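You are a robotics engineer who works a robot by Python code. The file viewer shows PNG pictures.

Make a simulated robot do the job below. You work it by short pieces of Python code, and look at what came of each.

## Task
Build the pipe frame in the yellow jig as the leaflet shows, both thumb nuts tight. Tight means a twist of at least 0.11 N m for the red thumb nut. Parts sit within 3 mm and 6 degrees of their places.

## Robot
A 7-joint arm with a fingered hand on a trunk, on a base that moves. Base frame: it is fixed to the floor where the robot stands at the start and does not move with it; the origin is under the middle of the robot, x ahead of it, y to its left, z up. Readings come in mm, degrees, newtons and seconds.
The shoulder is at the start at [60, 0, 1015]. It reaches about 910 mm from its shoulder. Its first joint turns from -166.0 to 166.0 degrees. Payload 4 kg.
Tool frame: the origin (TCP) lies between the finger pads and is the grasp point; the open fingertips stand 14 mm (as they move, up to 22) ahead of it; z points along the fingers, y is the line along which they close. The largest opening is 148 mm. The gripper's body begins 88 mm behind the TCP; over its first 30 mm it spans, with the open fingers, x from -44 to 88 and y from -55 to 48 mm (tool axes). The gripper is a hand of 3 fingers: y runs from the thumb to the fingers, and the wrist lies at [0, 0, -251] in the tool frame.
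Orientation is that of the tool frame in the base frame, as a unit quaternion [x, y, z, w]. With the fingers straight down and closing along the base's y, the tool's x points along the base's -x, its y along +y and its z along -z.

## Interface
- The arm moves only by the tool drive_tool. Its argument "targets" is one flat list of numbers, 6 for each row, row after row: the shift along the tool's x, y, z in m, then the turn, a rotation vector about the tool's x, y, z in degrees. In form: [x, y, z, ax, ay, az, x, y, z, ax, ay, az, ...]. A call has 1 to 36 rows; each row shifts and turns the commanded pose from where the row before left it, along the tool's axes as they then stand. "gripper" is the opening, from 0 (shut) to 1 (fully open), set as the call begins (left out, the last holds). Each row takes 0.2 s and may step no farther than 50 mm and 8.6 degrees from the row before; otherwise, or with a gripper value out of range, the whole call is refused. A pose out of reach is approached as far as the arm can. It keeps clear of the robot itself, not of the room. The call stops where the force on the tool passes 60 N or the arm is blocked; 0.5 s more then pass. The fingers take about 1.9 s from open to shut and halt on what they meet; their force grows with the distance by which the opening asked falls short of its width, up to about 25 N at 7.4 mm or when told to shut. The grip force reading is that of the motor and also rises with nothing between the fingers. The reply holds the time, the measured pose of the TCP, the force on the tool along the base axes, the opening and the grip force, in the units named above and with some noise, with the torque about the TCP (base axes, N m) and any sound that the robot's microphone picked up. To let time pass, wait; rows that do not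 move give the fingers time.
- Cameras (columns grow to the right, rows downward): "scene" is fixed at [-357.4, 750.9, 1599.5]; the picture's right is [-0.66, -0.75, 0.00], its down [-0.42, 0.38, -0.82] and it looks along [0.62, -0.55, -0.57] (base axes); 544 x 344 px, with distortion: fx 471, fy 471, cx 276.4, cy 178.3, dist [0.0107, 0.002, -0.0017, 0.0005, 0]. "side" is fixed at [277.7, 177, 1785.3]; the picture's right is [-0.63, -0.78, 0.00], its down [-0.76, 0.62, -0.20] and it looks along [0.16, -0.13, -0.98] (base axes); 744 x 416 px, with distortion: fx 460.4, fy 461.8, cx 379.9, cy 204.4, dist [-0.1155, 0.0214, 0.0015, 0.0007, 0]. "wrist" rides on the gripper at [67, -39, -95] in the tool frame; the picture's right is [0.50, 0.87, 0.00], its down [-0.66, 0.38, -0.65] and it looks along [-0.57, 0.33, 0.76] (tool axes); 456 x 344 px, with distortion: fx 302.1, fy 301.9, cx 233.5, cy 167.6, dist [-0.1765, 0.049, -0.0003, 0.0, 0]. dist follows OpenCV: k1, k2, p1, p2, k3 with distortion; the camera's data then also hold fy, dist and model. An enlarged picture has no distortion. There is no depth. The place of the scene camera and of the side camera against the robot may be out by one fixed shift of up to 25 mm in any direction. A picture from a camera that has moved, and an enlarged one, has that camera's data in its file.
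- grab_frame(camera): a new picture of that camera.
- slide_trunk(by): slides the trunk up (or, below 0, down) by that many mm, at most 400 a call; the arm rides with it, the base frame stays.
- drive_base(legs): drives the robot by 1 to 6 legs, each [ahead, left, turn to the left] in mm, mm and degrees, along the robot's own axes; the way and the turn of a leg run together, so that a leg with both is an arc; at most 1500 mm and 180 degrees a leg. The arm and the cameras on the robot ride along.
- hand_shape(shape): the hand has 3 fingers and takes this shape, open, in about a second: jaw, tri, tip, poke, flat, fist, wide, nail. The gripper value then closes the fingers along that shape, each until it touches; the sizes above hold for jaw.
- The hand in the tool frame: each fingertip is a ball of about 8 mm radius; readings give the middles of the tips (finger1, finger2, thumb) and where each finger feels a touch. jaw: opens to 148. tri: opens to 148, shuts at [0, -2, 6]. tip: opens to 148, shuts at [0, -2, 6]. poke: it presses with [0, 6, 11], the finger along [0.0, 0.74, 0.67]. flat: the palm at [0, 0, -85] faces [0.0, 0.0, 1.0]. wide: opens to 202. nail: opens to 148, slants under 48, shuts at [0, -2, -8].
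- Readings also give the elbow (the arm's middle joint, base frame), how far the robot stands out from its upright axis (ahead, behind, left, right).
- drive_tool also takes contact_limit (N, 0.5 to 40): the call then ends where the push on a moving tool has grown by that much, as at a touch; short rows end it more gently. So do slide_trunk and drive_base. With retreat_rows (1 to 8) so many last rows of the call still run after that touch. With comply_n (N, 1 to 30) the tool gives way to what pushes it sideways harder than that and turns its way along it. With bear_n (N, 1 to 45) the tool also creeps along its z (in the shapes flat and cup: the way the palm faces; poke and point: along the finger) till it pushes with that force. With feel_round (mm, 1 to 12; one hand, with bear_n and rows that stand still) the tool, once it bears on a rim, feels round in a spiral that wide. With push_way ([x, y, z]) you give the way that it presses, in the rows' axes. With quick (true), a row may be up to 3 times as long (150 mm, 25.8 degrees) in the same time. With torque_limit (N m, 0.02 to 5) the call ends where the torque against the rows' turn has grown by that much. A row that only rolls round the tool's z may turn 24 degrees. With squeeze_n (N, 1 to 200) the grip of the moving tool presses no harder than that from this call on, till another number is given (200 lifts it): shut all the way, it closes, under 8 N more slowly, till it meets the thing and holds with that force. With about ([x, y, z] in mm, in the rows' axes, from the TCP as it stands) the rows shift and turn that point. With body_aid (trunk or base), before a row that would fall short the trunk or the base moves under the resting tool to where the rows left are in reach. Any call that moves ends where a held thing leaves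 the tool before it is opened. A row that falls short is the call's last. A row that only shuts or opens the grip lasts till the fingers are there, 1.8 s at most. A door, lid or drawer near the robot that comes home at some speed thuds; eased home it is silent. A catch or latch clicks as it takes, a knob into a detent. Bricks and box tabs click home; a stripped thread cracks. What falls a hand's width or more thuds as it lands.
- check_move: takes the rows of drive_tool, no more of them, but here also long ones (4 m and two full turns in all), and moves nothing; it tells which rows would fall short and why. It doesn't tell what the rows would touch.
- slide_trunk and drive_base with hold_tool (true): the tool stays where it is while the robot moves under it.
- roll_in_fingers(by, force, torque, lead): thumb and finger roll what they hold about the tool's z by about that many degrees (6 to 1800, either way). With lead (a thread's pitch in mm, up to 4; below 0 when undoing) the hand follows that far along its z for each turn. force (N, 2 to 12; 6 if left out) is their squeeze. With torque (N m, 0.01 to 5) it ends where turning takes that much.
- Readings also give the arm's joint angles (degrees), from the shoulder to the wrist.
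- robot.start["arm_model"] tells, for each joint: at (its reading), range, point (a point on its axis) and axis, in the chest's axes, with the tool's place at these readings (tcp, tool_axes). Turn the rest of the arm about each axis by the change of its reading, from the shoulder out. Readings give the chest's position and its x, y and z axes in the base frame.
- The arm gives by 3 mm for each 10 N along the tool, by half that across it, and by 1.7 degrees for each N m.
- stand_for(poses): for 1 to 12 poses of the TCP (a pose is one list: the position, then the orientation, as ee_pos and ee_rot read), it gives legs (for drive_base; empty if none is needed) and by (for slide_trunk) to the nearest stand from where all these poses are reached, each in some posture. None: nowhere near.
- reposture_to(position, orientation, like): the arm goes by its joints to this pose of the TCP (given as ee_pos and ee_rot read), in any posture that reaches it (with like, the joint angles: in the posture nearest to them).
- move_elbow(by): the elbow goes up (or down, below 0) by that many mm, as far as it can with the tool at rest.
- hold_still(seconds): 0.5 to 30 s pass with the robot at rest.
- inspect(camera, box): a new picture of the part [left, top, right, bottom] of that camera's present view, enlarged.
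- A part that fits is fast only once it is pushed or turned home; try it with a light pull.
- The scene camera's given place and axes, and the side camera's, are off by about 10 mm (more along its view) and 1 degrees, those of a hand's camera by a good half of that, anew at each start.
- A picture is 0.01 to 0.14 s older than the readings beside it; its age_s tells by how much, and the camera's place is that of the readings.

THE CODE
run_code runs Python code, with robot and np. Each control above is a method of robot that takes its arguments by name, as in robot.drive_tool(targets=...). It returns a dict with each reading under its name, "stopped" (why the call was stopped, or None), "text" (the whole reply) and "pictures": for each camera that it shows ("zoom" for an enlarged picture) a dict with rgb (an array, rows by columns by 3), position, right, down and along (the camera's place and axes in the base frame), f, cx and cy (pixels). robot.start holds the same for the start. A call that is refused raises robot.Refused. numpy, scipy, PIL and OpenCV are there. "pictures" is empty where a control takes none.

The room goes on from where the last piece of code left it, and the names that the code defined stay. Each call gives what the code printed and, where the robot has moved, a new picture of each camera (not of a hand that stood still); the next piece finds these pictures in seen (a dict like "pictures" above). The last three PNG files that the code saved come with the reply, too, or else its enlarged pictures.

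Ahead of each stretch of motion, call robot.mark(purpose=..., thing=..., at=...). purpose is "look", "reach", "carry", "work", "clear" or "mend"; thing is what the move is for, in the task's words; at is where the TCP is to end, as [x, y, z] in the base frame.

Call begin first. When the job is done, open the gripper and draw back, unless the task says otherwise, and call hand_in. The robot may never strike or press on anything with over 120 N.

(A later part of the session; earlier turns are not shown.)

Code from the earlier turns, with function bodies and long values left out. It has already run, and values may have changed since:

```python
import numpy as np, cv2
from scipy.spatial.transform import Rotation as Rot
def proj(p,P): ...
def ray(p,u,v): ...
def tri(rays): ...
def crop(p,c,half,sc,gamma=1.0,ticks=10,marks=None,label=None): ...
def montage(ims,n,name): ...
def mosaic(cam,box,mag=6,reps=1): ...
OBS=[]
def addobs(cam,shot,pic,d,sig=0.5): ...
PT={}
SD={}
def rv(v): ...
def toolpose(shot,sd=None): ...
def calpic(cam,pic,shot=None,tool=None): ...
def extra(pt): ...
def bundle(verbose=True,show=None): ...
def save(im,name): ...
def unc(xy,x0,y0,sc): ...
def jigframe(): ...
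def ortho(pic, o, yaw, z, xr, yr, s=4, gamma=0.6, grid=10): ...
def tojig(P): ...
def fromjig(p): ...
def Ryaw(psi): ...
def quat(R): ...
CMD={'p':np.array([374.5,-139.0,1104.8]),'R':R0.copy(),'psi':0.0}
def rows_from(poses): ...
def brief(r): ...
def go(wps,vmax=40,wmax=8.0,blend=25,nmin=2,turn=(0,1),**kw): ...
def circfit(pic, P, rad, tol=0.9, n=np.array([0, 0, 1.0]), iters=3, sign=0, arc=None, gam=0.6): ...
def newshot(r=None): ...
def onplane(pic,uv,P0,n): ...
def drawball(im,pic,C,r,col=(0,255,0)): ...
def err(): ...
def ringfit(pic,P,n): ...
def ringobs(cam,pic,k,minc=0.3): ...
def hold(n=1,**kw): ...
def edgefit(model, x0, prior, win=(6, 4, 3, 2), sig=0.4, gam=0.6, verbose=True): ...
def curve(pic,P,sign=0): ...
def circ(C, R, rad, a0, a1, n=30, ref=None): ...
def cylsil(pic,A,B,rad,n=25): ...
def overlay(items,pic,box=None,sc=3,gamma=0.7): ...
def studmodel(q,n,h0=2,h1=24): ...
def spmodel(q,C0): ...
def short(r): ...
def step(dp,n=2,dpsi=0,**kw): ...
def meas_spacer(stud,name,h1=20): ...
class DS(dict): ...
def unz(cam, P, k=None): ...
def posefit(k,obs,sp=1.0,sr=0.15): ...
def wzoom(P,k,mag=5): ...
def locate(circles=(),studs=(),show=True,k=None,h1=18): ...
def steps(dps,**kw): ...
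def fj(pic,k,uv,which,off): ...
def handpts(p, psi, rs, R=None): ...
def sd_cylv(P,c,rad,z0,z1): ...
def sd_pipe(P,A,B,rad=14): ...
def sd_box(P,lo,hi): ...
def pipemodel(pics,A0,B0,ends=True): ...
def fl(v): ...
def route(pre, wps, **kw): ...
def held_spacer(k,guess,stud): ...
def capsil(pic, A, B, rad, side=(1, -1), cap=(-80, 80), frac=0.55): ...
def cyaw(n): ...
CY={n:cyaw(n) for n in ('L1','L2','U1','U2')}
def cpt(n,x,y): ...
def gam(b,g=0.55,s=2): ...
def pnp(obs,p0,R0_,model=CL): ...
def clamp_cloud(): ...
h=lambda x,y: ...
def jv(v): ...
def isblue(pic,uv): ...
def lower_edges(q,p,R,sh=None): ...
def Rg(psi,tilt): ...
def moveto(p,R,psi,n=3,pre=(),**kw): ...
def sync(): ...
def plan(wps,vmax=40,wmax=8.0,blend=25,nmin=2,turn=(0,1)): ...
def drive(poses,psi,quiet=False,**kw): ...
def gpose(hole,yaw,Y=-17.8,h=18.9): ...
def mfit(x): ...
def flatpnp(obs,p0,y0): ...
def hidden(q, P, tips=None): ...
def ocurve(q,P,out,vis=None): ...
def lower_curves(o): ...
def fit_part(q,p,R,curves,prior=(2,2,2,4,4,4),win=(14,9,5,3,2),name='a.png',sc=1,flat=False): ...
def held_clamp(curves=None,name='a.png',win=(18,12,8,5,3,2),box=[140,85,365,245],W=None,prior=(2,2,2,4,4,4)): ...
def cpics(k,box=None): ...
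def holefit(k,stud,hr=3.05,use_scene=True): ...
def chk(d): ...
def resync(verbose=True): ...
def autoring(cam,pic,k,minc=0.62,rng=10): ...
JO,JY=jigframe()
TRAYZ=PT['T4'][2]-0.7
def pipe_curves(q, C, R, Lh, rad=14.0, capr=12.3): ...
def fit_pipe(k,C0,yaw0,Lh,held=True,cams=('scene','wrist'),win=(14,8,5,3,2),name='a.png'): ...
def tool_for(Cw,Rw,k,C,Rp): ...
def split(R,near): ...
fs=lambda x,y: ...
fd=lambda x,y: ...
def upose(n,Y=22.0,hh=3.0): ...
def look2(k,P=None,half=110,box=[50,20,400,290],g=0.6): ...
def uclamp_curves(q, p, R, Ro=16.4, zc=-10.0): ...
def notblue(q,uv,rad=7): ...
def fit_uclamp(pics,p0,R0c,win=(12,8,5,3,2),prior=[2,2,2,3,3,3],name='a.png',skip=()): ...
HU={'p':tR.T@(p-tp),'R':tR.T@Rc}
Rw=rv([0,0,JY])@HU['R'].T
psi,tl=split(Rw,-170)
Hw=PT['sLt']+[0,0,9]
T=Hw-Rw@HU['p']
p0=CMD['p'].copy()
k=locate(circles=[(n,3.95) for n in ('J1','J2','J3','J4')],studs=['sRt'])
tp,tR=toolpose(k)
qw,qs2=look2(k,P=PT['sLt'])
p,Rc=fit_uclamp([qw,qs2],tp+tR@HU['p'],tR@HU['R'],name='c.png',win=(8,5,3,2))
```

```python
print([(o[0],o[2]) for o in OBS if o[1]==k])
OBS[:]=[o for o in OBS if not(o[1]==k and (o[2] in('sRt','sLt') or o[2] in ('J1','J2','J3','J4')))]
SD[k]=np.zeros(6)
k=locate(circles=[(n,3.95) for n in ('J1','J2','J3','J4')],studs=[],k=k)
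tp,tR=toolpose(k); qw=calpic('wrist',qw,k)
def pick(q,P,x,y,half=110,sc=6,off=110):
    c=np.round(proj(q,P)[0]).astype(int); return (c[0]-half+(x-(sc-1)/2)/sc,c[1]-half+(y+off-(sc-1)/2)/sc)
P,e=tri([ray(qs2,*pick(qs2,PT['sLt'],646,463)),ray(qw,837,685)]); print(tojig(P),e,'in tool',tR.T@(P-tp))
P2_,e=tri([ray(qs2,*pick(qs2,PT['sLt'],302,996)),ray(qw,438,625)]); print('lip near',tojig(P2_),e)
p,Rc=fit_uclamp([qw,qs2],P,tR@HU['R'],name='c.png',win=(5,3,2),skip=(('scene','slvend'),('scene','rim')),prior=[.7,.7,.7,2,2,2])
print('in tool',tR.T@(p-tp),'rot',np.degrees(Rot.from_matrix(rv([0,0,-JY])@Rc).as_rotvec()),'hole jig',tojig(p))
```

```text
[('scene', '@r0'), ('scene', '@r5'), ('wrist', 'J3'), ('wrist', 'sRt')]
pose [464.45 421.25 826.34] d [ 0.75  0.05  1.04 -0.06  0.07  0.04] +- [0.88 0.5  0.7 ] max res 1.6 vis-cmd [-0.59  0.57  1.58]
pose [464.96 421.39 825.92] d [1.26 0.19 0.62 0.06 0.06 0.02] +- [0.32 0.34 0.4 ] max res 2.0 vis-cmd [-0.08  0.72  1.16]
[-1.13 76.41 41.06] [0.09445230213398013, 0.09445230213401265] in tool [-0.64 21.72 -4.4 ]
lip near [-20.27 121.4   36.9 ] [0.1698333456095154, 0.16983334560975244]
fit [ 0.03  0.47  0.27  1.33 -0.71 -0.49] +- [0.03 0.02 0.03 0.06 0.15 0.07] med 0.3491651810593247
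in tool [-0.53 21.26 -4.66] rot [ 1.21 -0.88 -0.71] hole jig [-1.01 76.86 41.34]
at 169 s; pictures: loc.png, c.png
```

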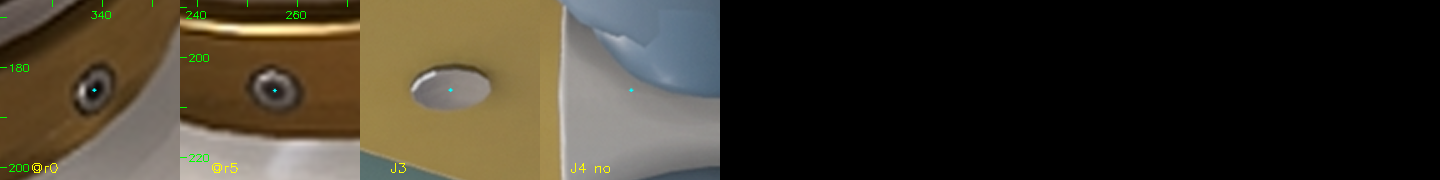

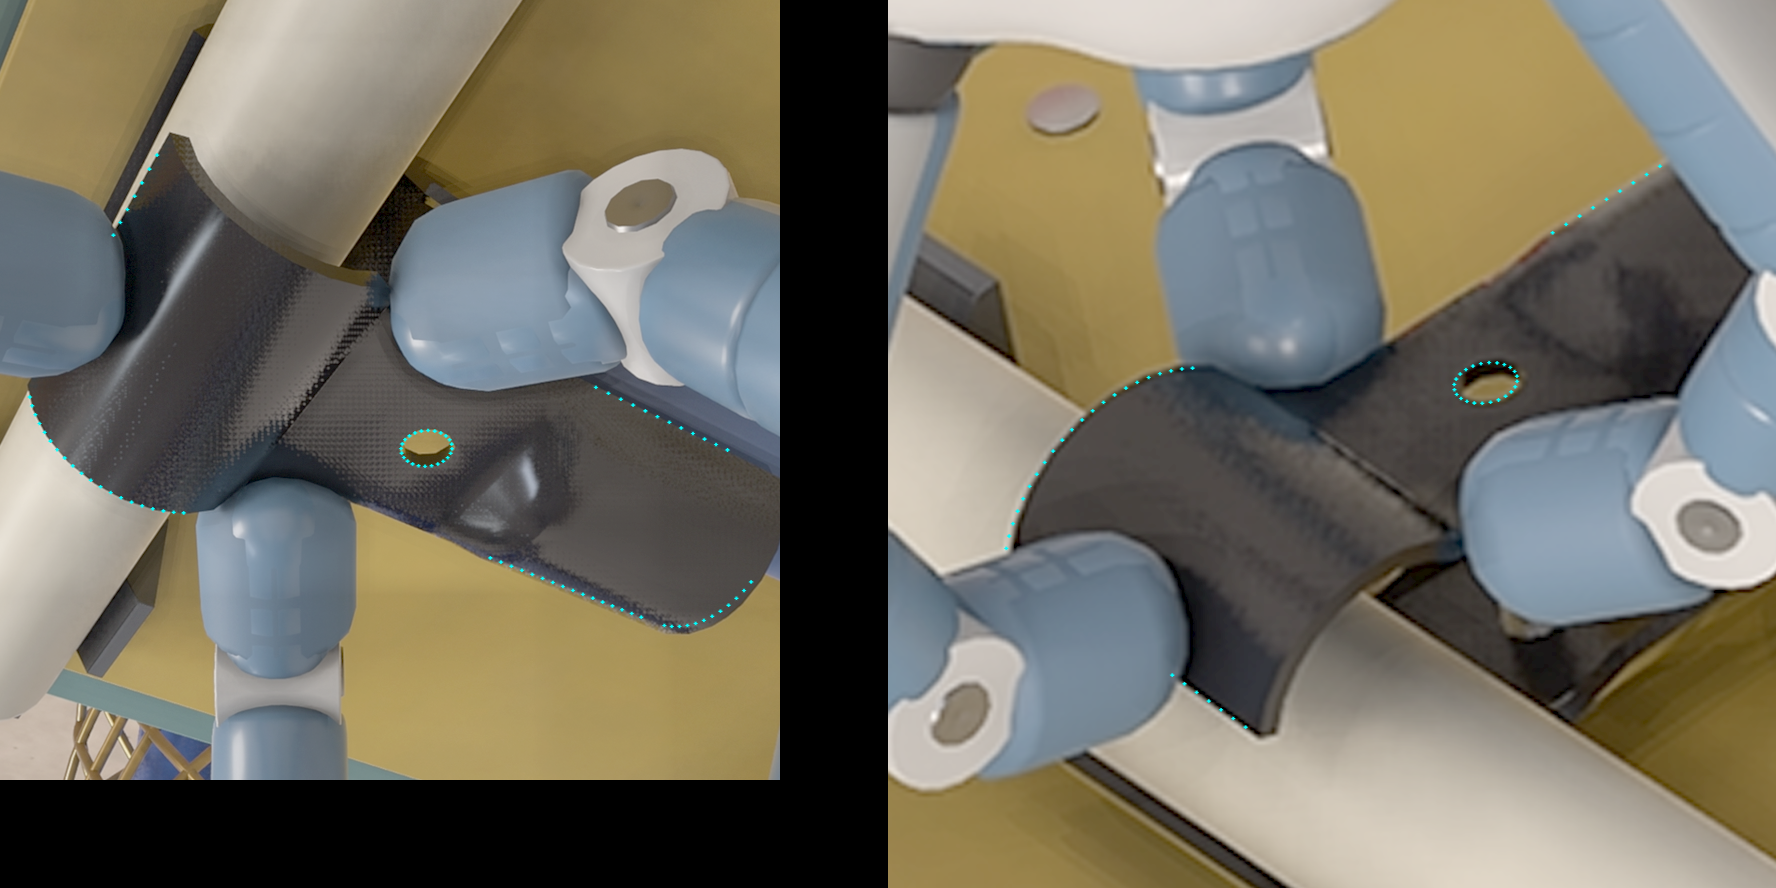

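```python
HU['p']=tR.T@(P-tp); HU['R']=tR.T@rv([0,0,JY])@rv([0.5,-0.5,-0.8])
Hc=CMD['p']+CMD['R']@HU['p']; R1=rv([0,0,0.7])@CMD['R']
T=Hc+jv([1.0,-0.5,-6.2])-R1@HU['p']; p0=CMD['p'].copy()
poses=[(p0+(T-p0)*[.7,.7,.3],R1),(p0+(T-p0)*[1,1,.6],R1),(p0+(T-p0)*[1,1,.85],R1),(T,R1)]
r=drive(poses,CMD['psi']+0.7,quiet=True,contact_limit=2.5); short(r)
def holeview(k,stud):
    tp,tR=toolpose(k); Ph=tp+tR@HU['p']
    qz=calpic('wrist',wzoom(Ph,k,6),k); u=unz('scene',Ph); qs=calpic('scene',mosaic('scene',[u[0]-45,u[1]-28,u[0]+45,u[1]+28],reps=3))
    a=np.radians(np.linspace(0,350,36)); cir=np.c_[np.cos(a),np.sin(a),a*0]*3.1
    mk=lambda q:np.vstack([proj(q,Ph+cir[::3]),proj(q,[PT[stud]])])
    montage([crop(qz,proj(qz,Ph)[0],80,5,0.5,marks=mk(qz)),crop(qs,proj(qs,Ph)[0],25,16,0.5,marks=mk(qs),ticks=5)],2,'a.png')
    print('predicted hole jig',tojig(Ph),'wrist px',proj(qz,Ph)[0],'scene px',proj(qs,Ph)[0]); return qz,qs
k=locate(circles=[('J3',3.95)],studs=[],show=False)
qz,qs=holeview(k,'sLt')
```

```text
stopped None | pos [465.0, 421.1, 819.1] cmd [465.85 420.32 818.56] | F [0.0, -0.4, -0.4] | w 33.9 g 4.5 | tips [[21.4, 12.0, -8.9], [-20.2, 11.0, -9.3], [0.2, -26.6, -7.8]] touch [[17.8, 8.7, -3.4], [-19.0, 6.4, -4.5], [-2.0, -22.0, -3.1]]
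pose [464.93 420.34 819.36] d [-0.07 -0.76  0.26  0.04 -0.    0.01] +- [0.8  0.5  0.64] max res 0.8 vis-cmd [-0.92  0.03  0.8 ]
pose [465.05 420.54 819.21] d [ 0.05 -0.56  0.11  0.14 -0.   -0.02] +- [0.32 0.35 0.39] max res 0.9 vis-cmd [-0.8   0.23  0.65]
predicted hole jig [-0.82 75.55 34.33] wrist px [226.19 171.57] scene px [273.76 178.41]
at 170 s; pictures: scene, wrist, side, a.png
```

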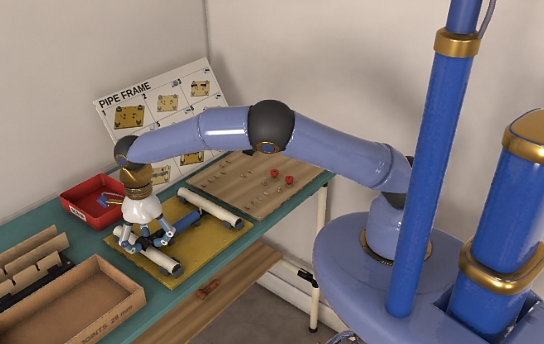

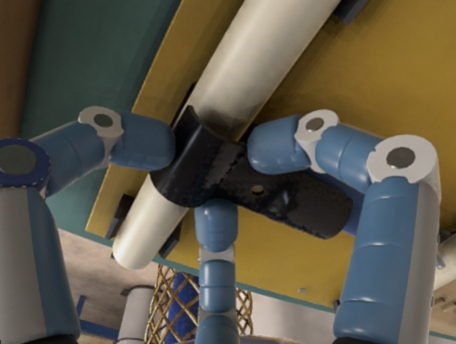

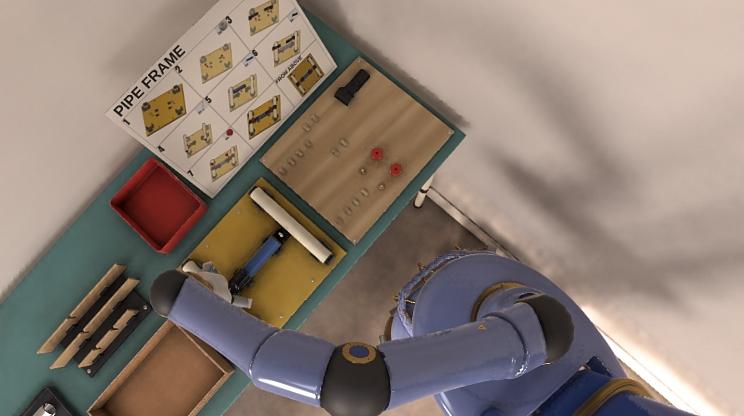

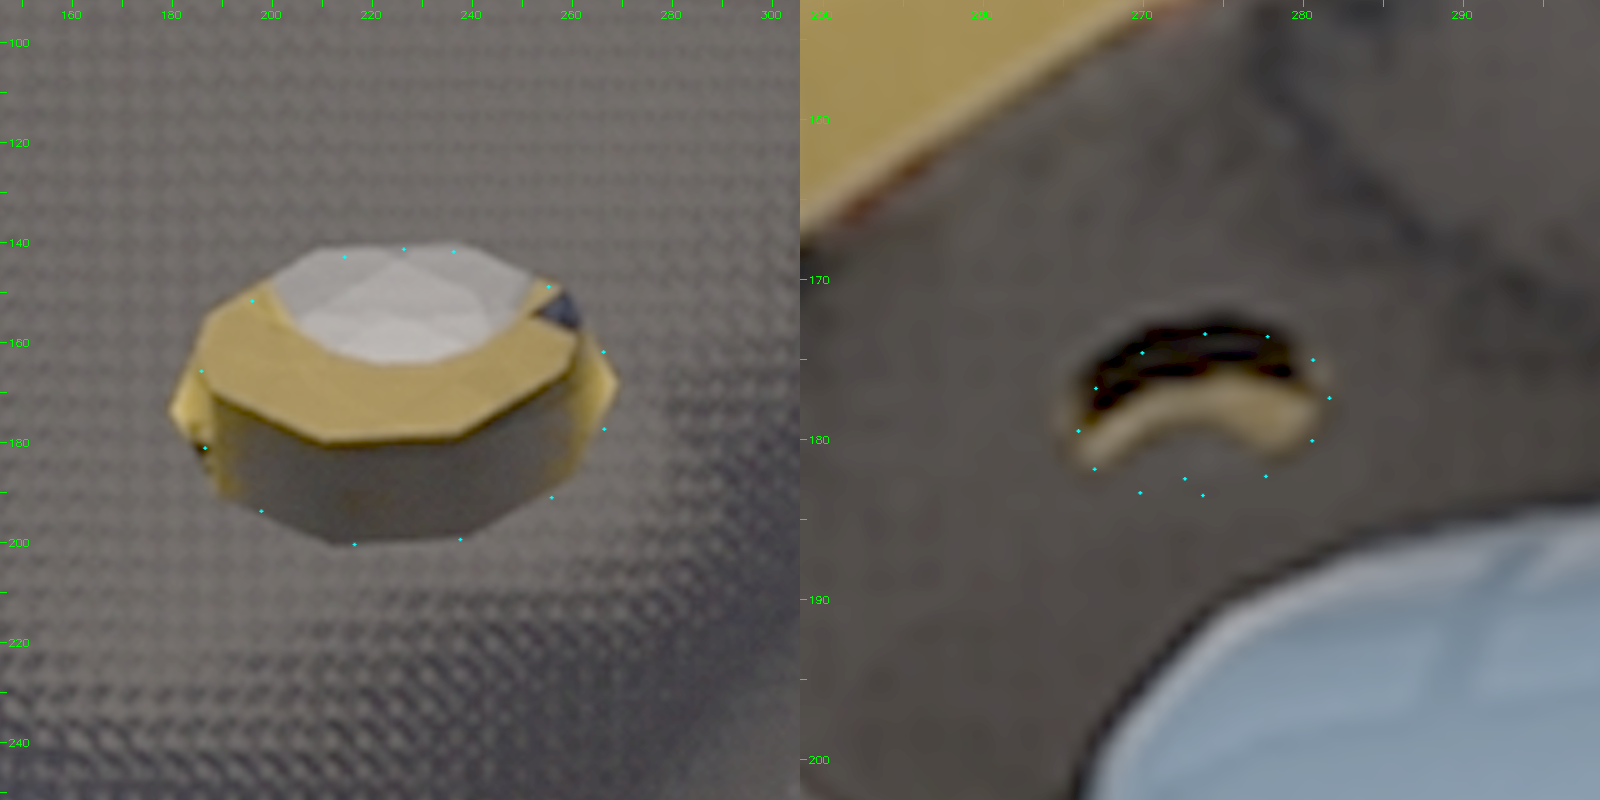

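```python
Hh,e=tri([ray(qz,224.5,170.5),ray(qs,273.2,177.7)]); St,e2=tri([ray(qz,226.5,145),ray(qs,272.7,182.4)])
print('hole',tojig(Hh),e,'stud',tojig(St),e2,'stud-hole',tojig(St)-tojig(Hh))
```

```text
hole [-0.64 75.73 34.6 ] [0.12627970669173844, 0.12627970669184024] stud [-0.16 75.89 32.14] [0.08073352911677492, 0.08073352911673563] stud-hole [ 0.48  0.16 -2.46]
at 170 s; pictures: none, as the robot has not moved
```

```python
r=steps([jv([0.45,0.15,-0.6]),[0,0,-1.2],[0,0,-1.4],[0,0,-1.4],[0,0,-1.3],[0,0,-1.2],[0,0,-1.0]],contact_limit=2.5)
if r['stopped']: resync()
k=locate(circles=[('J3',3.95)],studs=[],show=False)
qw,qs2=look2(k,P=PT['sLt'])
tp,tR=toolpose(k); print(tojig(tp+tR@HU['p']))
```

```text
stopped stopped in row 7: the force on the tool changed by as much as was asked; the commanded pose now lies on the row's line, as far along as the tool got | pos [466.4, 422.0, 811.1] cmd [466.4 422.  811.1] | F [0.3, -0.8, -0.1] | w 33.9 g 4.7 | tips [[19.8, 12.4, -9.4], [-20.2, 11.0, -9.3], [0.2, -26.6, -7.8]] touch [[18.3, 9.0, -4.9], [-19.3, 7.5, -4.5], [-1.2, -21.0, -2.6]]
   > stopped in row 7: the force on the tool changed by as much as was asked; the commanded pose now lies on the row's line, as far along as the tool got
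resync [-0.66 -0.73  0.42] [ 0.02  0.03 -0.15] rms 0.43
pose [466.37 421.64 811.24] d [-0.03 -0.36  0.14  0.02 -0.    0.  ] +- [0.79 0.49 0.64] max res 0.4 vis-cmd [ 0.63  0.37 -0.27]
pose [466.37 421.64 811.24] d [-0.03 -0.36  0.14  0.02 -0.    0.  ] +- [0.79 0.49 0.64] max res 0.4 vis-cmd [ 0.63  0.37 -0.27]
[ 0.68 76.4  26.4 ]
at 172 s; pictures: scene, wrist, side, a.png, b.png
```

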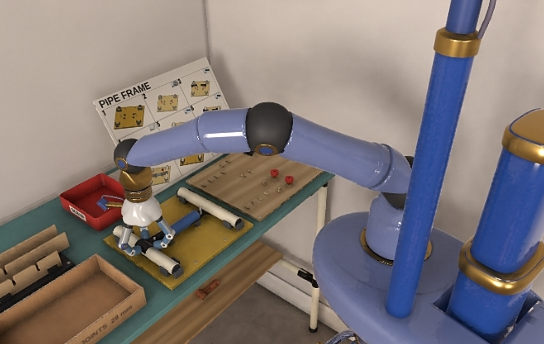

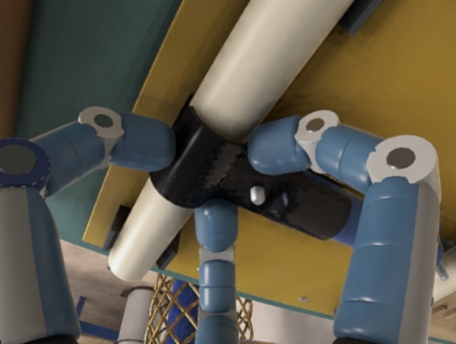

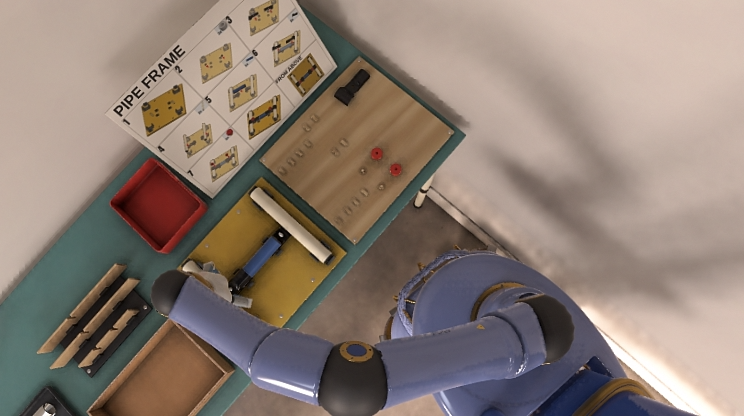

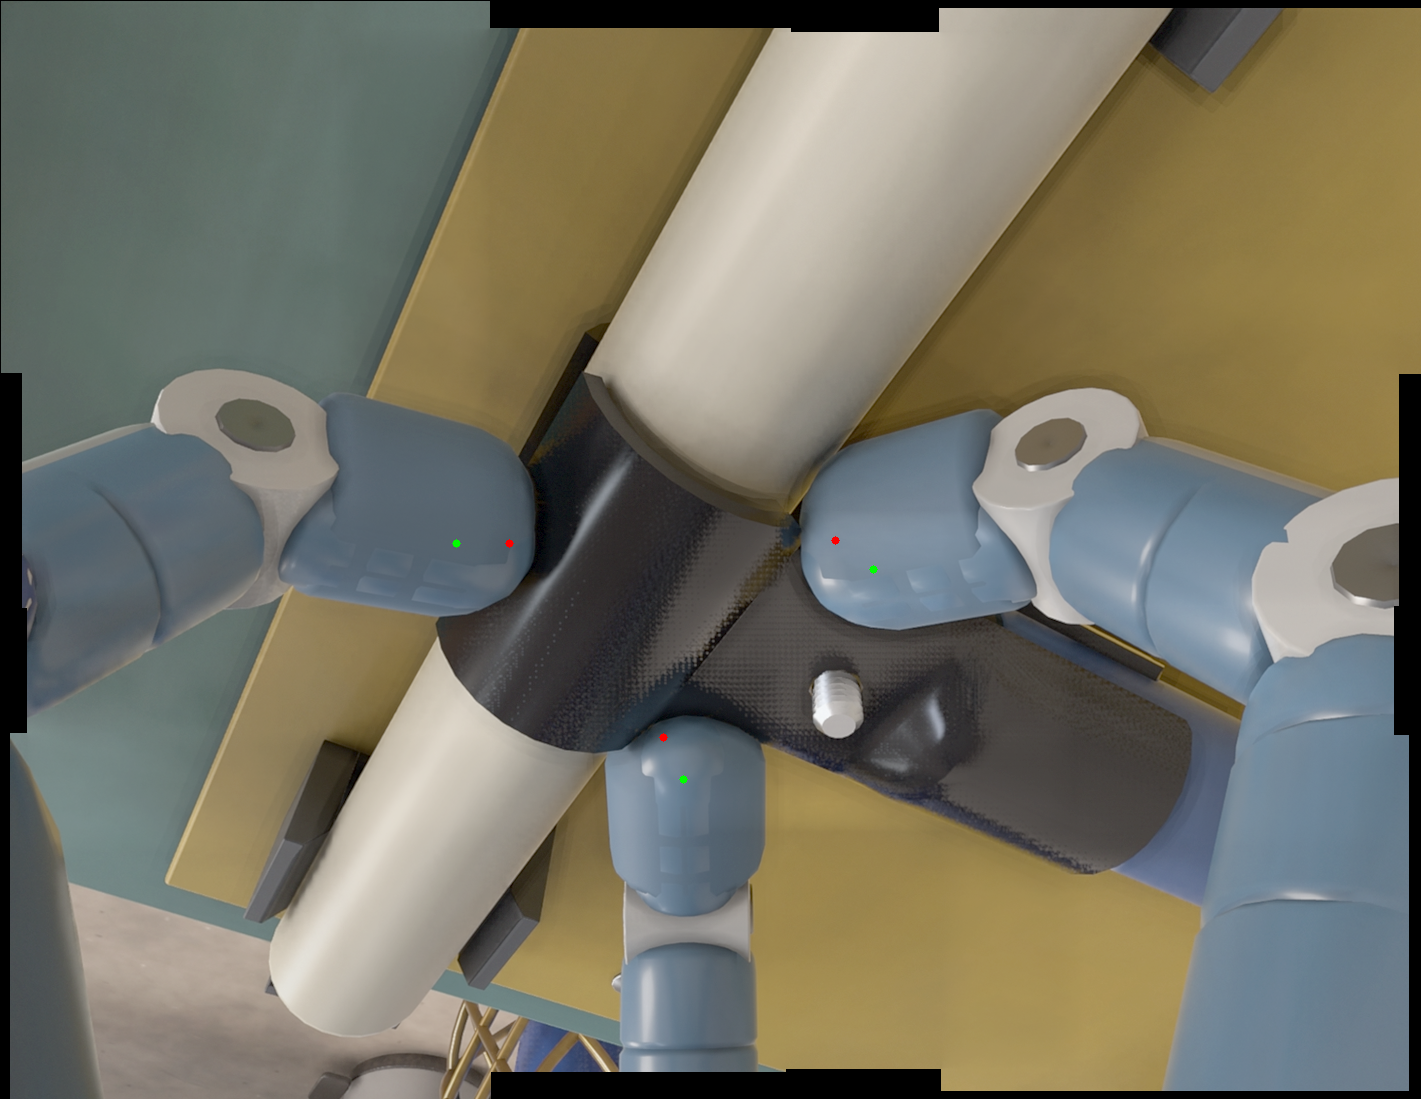

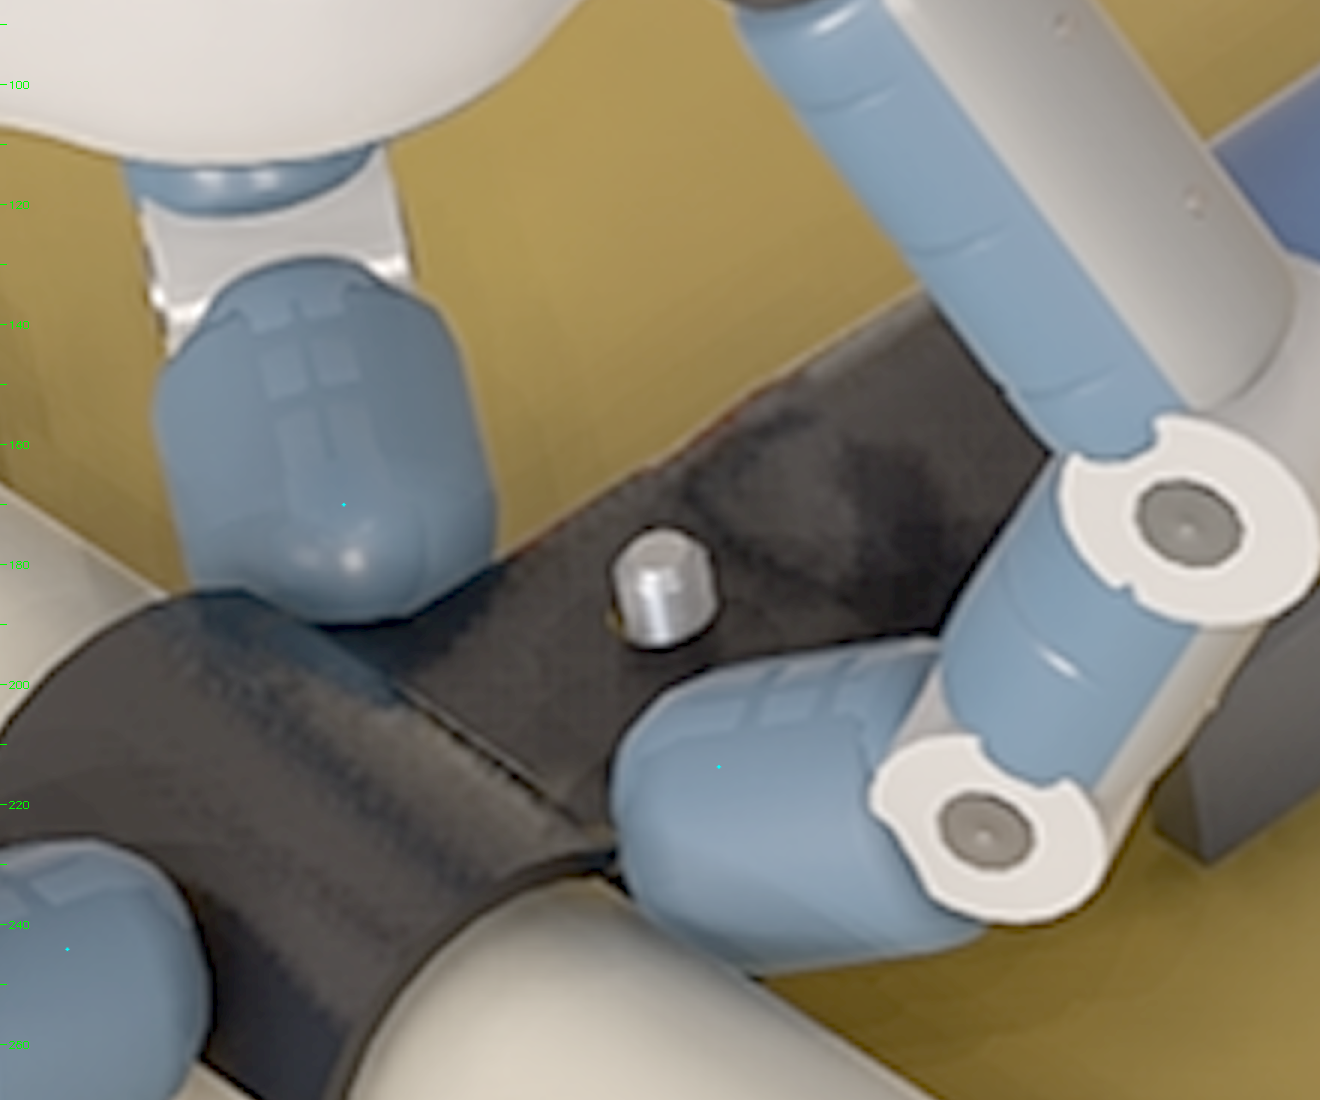

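```python
Sc=calpic('scene',seen['scene']); Sd=calpic('side',seen['side'])
for a,b in (((93,100),(105,114)),((140,204),(212,196))):
    P,e=tri([ray(Sc,*a),ray(Sd,*b)]); print(tojig(P),e)
GU=upose('U2',Y=19.5,hh=1.5); cam=GU+Ryaw(CY['U2']-180)@np.array([67,-39,-95.]); print('camera at grasp',tojig(cam))
```

```text
[325.22 -31.07 258.25] [0.4820599470462707, 0.4820599470462352]
[197.05 -30.22 -26.96] [4.838413553622169, 4.838413553622345]
camera at grasp [ 179.99 -371.53   94.15]
at 172 s; pictures: none, as the robot has not moved
```

```python
robot.mark(purpose="clear",thing="first upper clamp half",at=list(CMD['p']+[0,0,25]))
r=steps([[0,0,0],[0,0,0],[0,0,1],[0,0,4],[0,0,9]],gripper=48/148)
robot.mark(purpose="reach",thing="second upper clamp half",at=list(GU))
p0=CMD['p'].copy()
r=route([],[np.r_[p0[:2],848],np.r_[GU[:2],845],(GU+[0,0,17],CY['U2']-180,0)],vmax=40,blend=22)
k=locate(circles=[('U2',3.15)],studs=[])
tp,tR=toolpose(k); print('U2 in tool',tR.T@(PT['U2']-tp),'h',tp[2]-TRAYZ)
u=unz('scene',PT['sLt']); Ms=mosaic('scene',[u[0]-45,u[1]-28,u[0]+45,u[1]+28],reps=2); qs=calpic('scene',Ms); qs['cam']='scene'
u=unz('side',PT['sLt']); Md=mosaic('side',[u[0]-62,u[1]-34,u[0]+62,u[1]+34],reps=2); qd=calpic('side',Md)
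p,Rc=fit_uclamp([qs,qd],fromjig([0,75.9,26.3]),rv([0,0,JY]),name='c.png',win=(4,3,2),prior=[.5,.5,1,2,2,2])
print('left upper: rot',np.degrees(Rot.from_matrix(rv([0,0,-JY])@Rc).as_rotvec()),'hole jig',tojig(p))
```

```text
stopped None | pos [467.1, 420.9, 826.7] cmd [465.74 421.27 825.52] | F [-0.2, -0.6, 0.1] | w 48.1 g 0.1 | tips [[28.4, 15.5, -8.1], [-26.4, 16.0, -7.9], [0.9, -31.8, -8.2]] touch None
17 rows
stopped None | pos [668.3, -61.8, 803.5] cmd [668.36 -62.82 804.77] | F [0.0, -0.7, -0.2] | w 48.1 g 0.0 | tips [[28.4, 15.5, -8.1], [-26.4, 16.0, -7.9], [0.9, -31.8, -8.2]] touch None
joints [-10.2, 62.4, -35.5, 57.7, 33.4, 68.7, 55.3]
pose [668.55 -61.76 803.85] d [ 0.25  0.04  0.35  0.    0.02 -0.  ] +- [0.77 0.66 0.54] max res 0.4 vis-cmd [ 0.18  1.06 -0.92]
pose [668.67 -61.94 803.8 ] d [ 0.37 -0.14  0.3  -0.02  0.02 -0.  ] +- [0.16 0.22 0.3 ] max res 0.4 vis-cmd [ 0.31  0.88 -0.97]
U2 in tool [-0.44 20.26 11.97] h 17.525695831656662
fit [ 0.13  0.54 -1.23 -0.51 -0.56 -0.69] +- [0.04 0.03 0.06 0.1  0.19 0.07] med 0.2642681287342875
left upper: rot [-0.6  -0.46 -0.69] hole jig [ 0.22 76.41 25.07]
at 178 s; pictures: scene, wrist, side, loc.png, c.png
```

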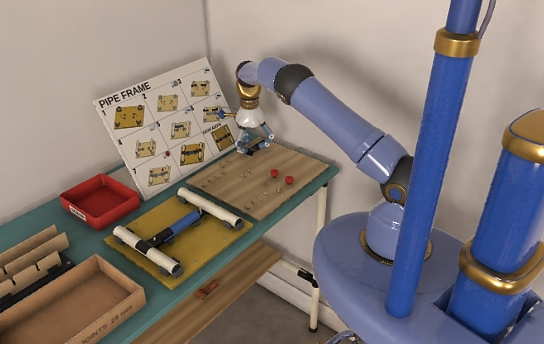

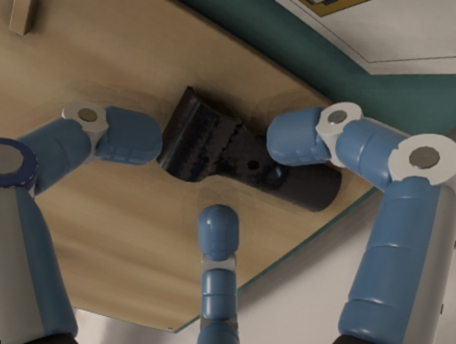

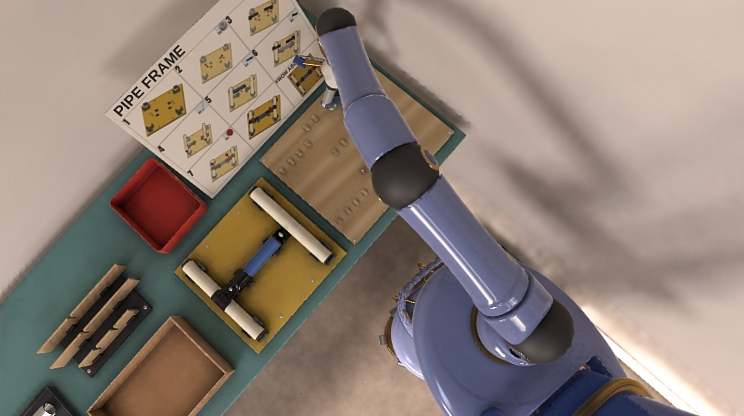

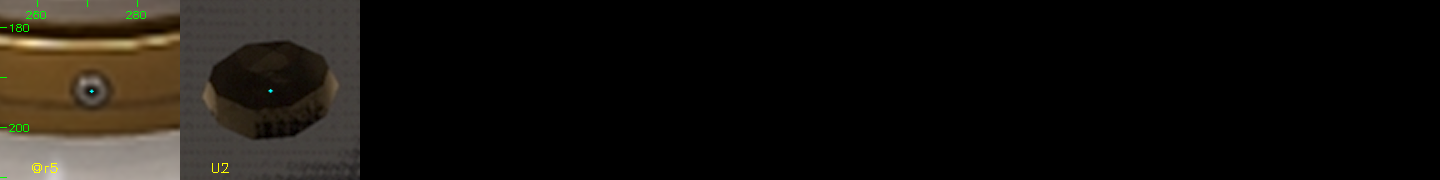

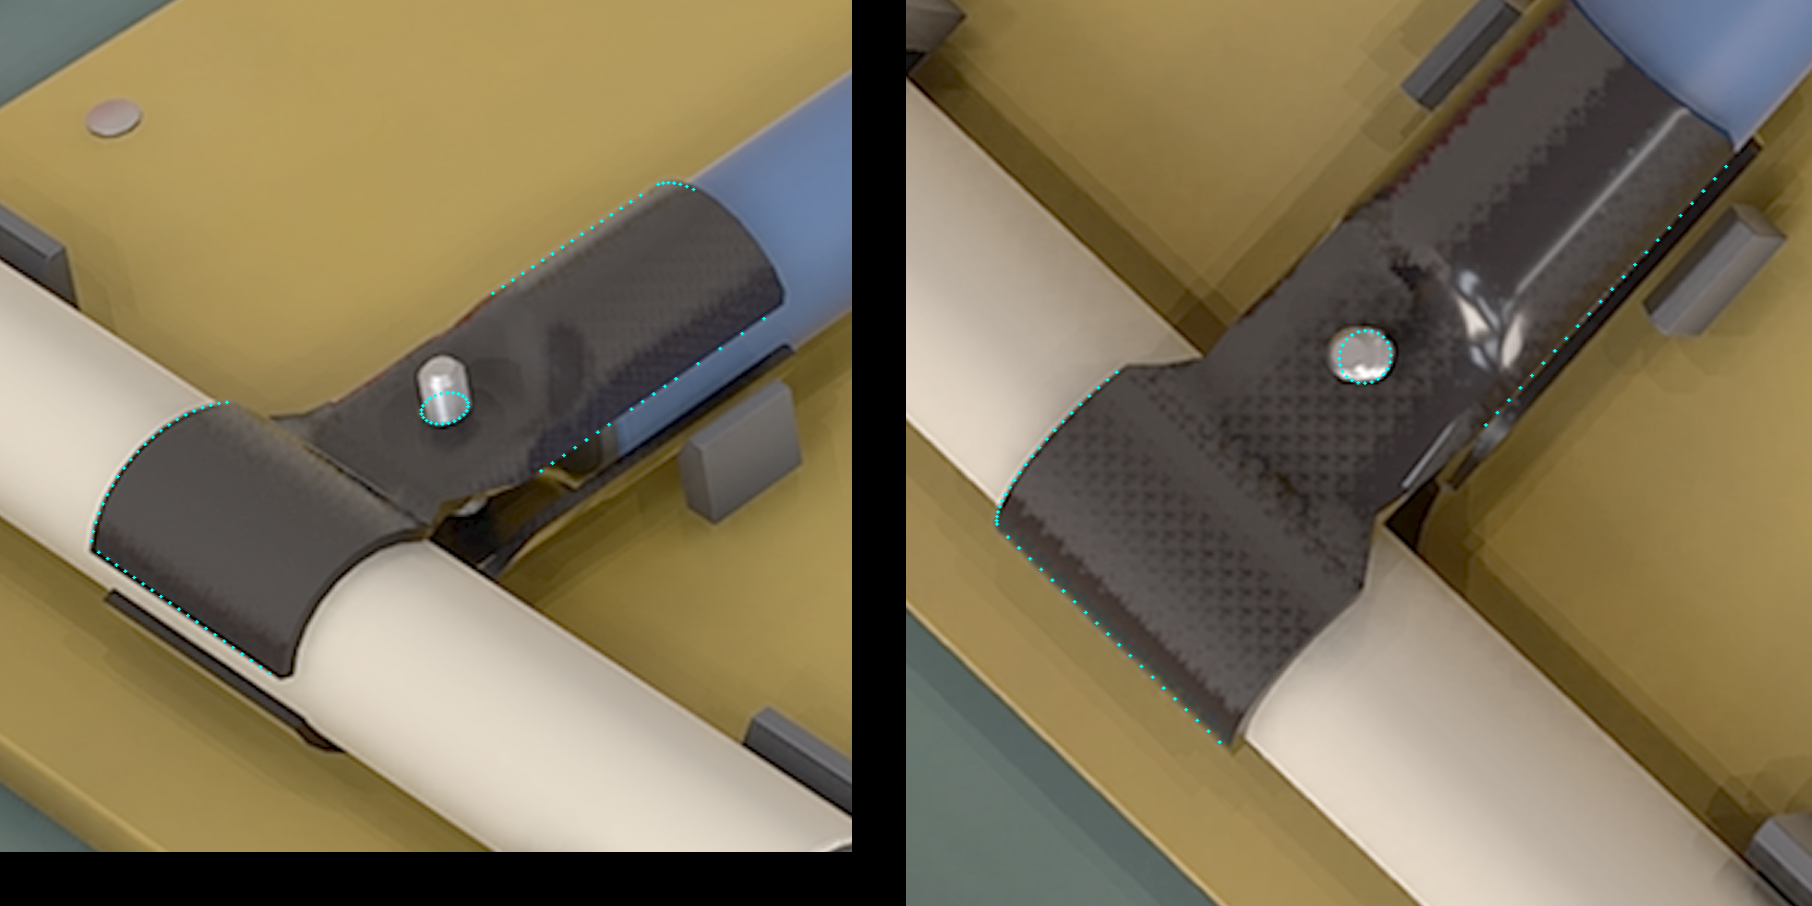

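```python
d=tR@np.array([-0.3,0.2,0])
r=steps([d+[0,0,-4],[0,0,-4.5],[0,0,-3],[0,0,-2],[0,0,-1.3],[0,0,-1],[0,0,-1]],contact_limit=3)
if r['stopped']: resync()
k=locate(circles=[('U2',3.15)],studs=[])
tp,tR=toolpose(k); print('U2 in tool',tR.T@(PT['U2']-tp),'h',tp[2]-TRAYZ)
```

```text
stopped None | pos [669.8, -63.1, 787.5] cmd [668.12 -63.08 787.98] | F [-0.9, 0.7, 0.9] | w 48.1 g 0.1 | tips [[28.4, 15.5, -8.1], [-26.4, 16.0, -7.9], [0.9, -31.8, -8.2]] touch [None, None, [0.2, -28.8, -0.2]]
pose [669.56 -63.46 787.56] d [-0.24 -0.36  0.06  0.02 -0.01  0.01] +- [0.77 0.66 0.54] max res 0.4 vis-cmd [ 1.44 -0.38 -0.42]
pose [668.86 -63.22 788.03] d [-0.94 -0.12  0.53 -0.05 -0.   -0.01] +- [0.2  0.22 0.28] max res 0.9 vis-cmd [ 0.75 -0.14  0.06]
U2 in tool [-0.37 19.01 -3.79] h 1.75850499314015
at 180 s; pictures: scene, wrist, side, loc.png
```

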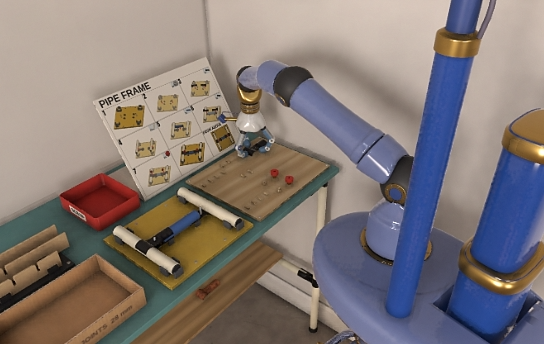

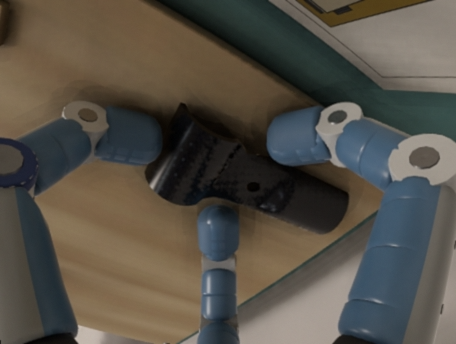

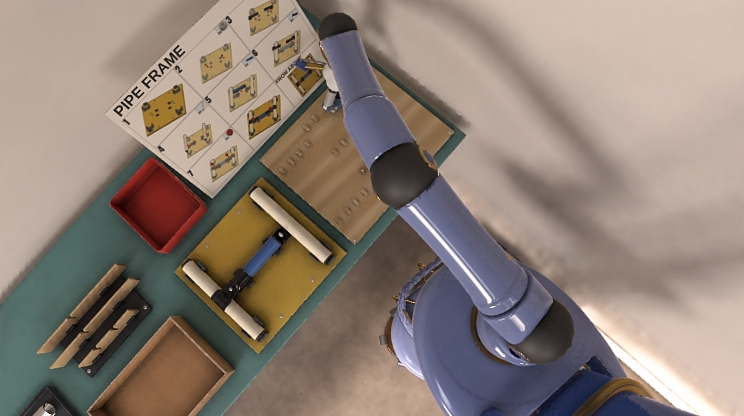

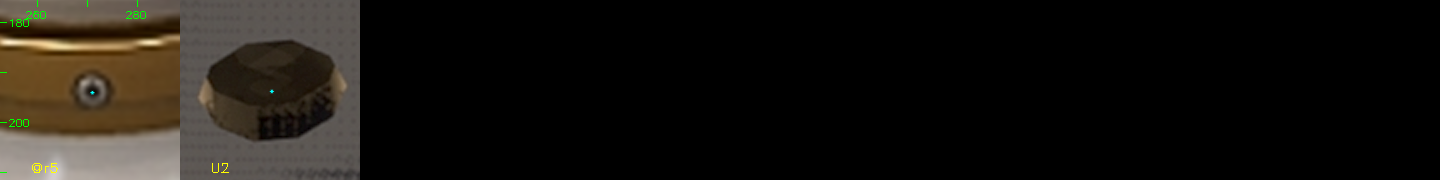

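```python
r=hold(3,quiet=True,bear_n=3); short(r)
r=hold(1,quiet=True,gripper=0,squeeze_n=5,bear_n=3); short(r)
r=hold(3,quiet=True,bear_n=3); short(r)
resync()
ok=r['grasp_force']>4 and all(t is not None for t in r['touch']) and 32<r['width']<38
print('ok',ok)
if ok:
    robot.mark(purpose="carry",thing="second upper clamp half",at=list(fromjig([0,-75.9-21,22.5])))
    r=steps([[0,0,1.5],[0,0,2.5],[0,0,4],[0,0,5]])
k=locate(circles=[],studs=[],show=False)
tp,tR=toolpose(k); print('h',tp[2]-TRAYZ)
qw,qs2=look2(k); qw['cam']='wrist'; qs2['cam']='scene'
p,Rc=fit_uclamp([qw,qs2],tp+tR@np.array([0,21.5,-5.0]),rv([0,0,CY['U2']])@rv([-1.5,0,0]),name='c.png')
print(tR.T@(p-tp),np.degrees(Rot.from_matrix(rv([0,0,-CY['U2']])@Rc).as_rotvec()))
```

```text
stopped None | pos [669.8, -63.1, 787.4] cmd [668.12 -63.08 787.98] | F [0.05, 0.12, 2.11] | w 48.7 g 0.0 | tips [[27.9, 16.0, -8.7], [-26.4, 16.0, -7.9], [0.1, -31.0, -8.0]] touch [[24.7, 12.1, -0.3], [-23.3, 12.7, -0.5], [-0.1, -28.4, 0.2]]
stopped None | pos [669.8, -63.4, 787.1] cmd [668.12 -63.08 787.98] | F [0.3, 0.1, 2.9] | w 42.3 g 0.0 | tips [[22.3, 12.4, -8.3], [-21.7, 12.4, -7.8], [0.1, -31.0, -8.0]] touch [[17.5, 10.3, -0.6], [-18.6, 8.7, -0.6], [0.1, -30.7, -1.4]]
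stopped None | pos [669.7, -62.8, 787.0] cmd [668.12 -63.08 787.98] | F [-0.01, -0.41, 2.01] | w 39.0 g 5.6 | tips [[19.1, 10.8, -8.2], [-19.5, 10.7, -8.0], [-0.5, -29.4, -7.9]] touch [[14.7, 9.7, -4.1], [-13.5, 10.7, -4.1], [0.0, -24.7, -3.4]]
resync [ 0.94  0.4  -1.19] [-0.06  0.01  0.03] rms 0.34
ok False
pose [669.42 -63.2  787.06] d [-0.28 -0.4   0.06  0.02 -0.02  0.01] +- [0.77 0.66 0.54] max res 0.4 vis-cmd [ 0.37 -0.53  0.27]
pose [669.42 -63.2  787.06] d [-0.28 -0.4   0.06  0.02 -0.02  0.01] +- [0.77 0.66 0.54] max res 0.4 vis-cmd [ 0.37 -0.53  0.27]
h 0.7810524131372176
fit [ 0.52  0.99 -0.39  1.24  5.77 -1.62] +- [0.04 0.04 0.04 0.06 0.17 0.06] med 0.17847262465151034
[ 0.74 20.66 -4.61] [ 1.03  5.36 -1.55]
at 183 s; pictures: scene, wrist, side, a.png, b.png, c.png
```

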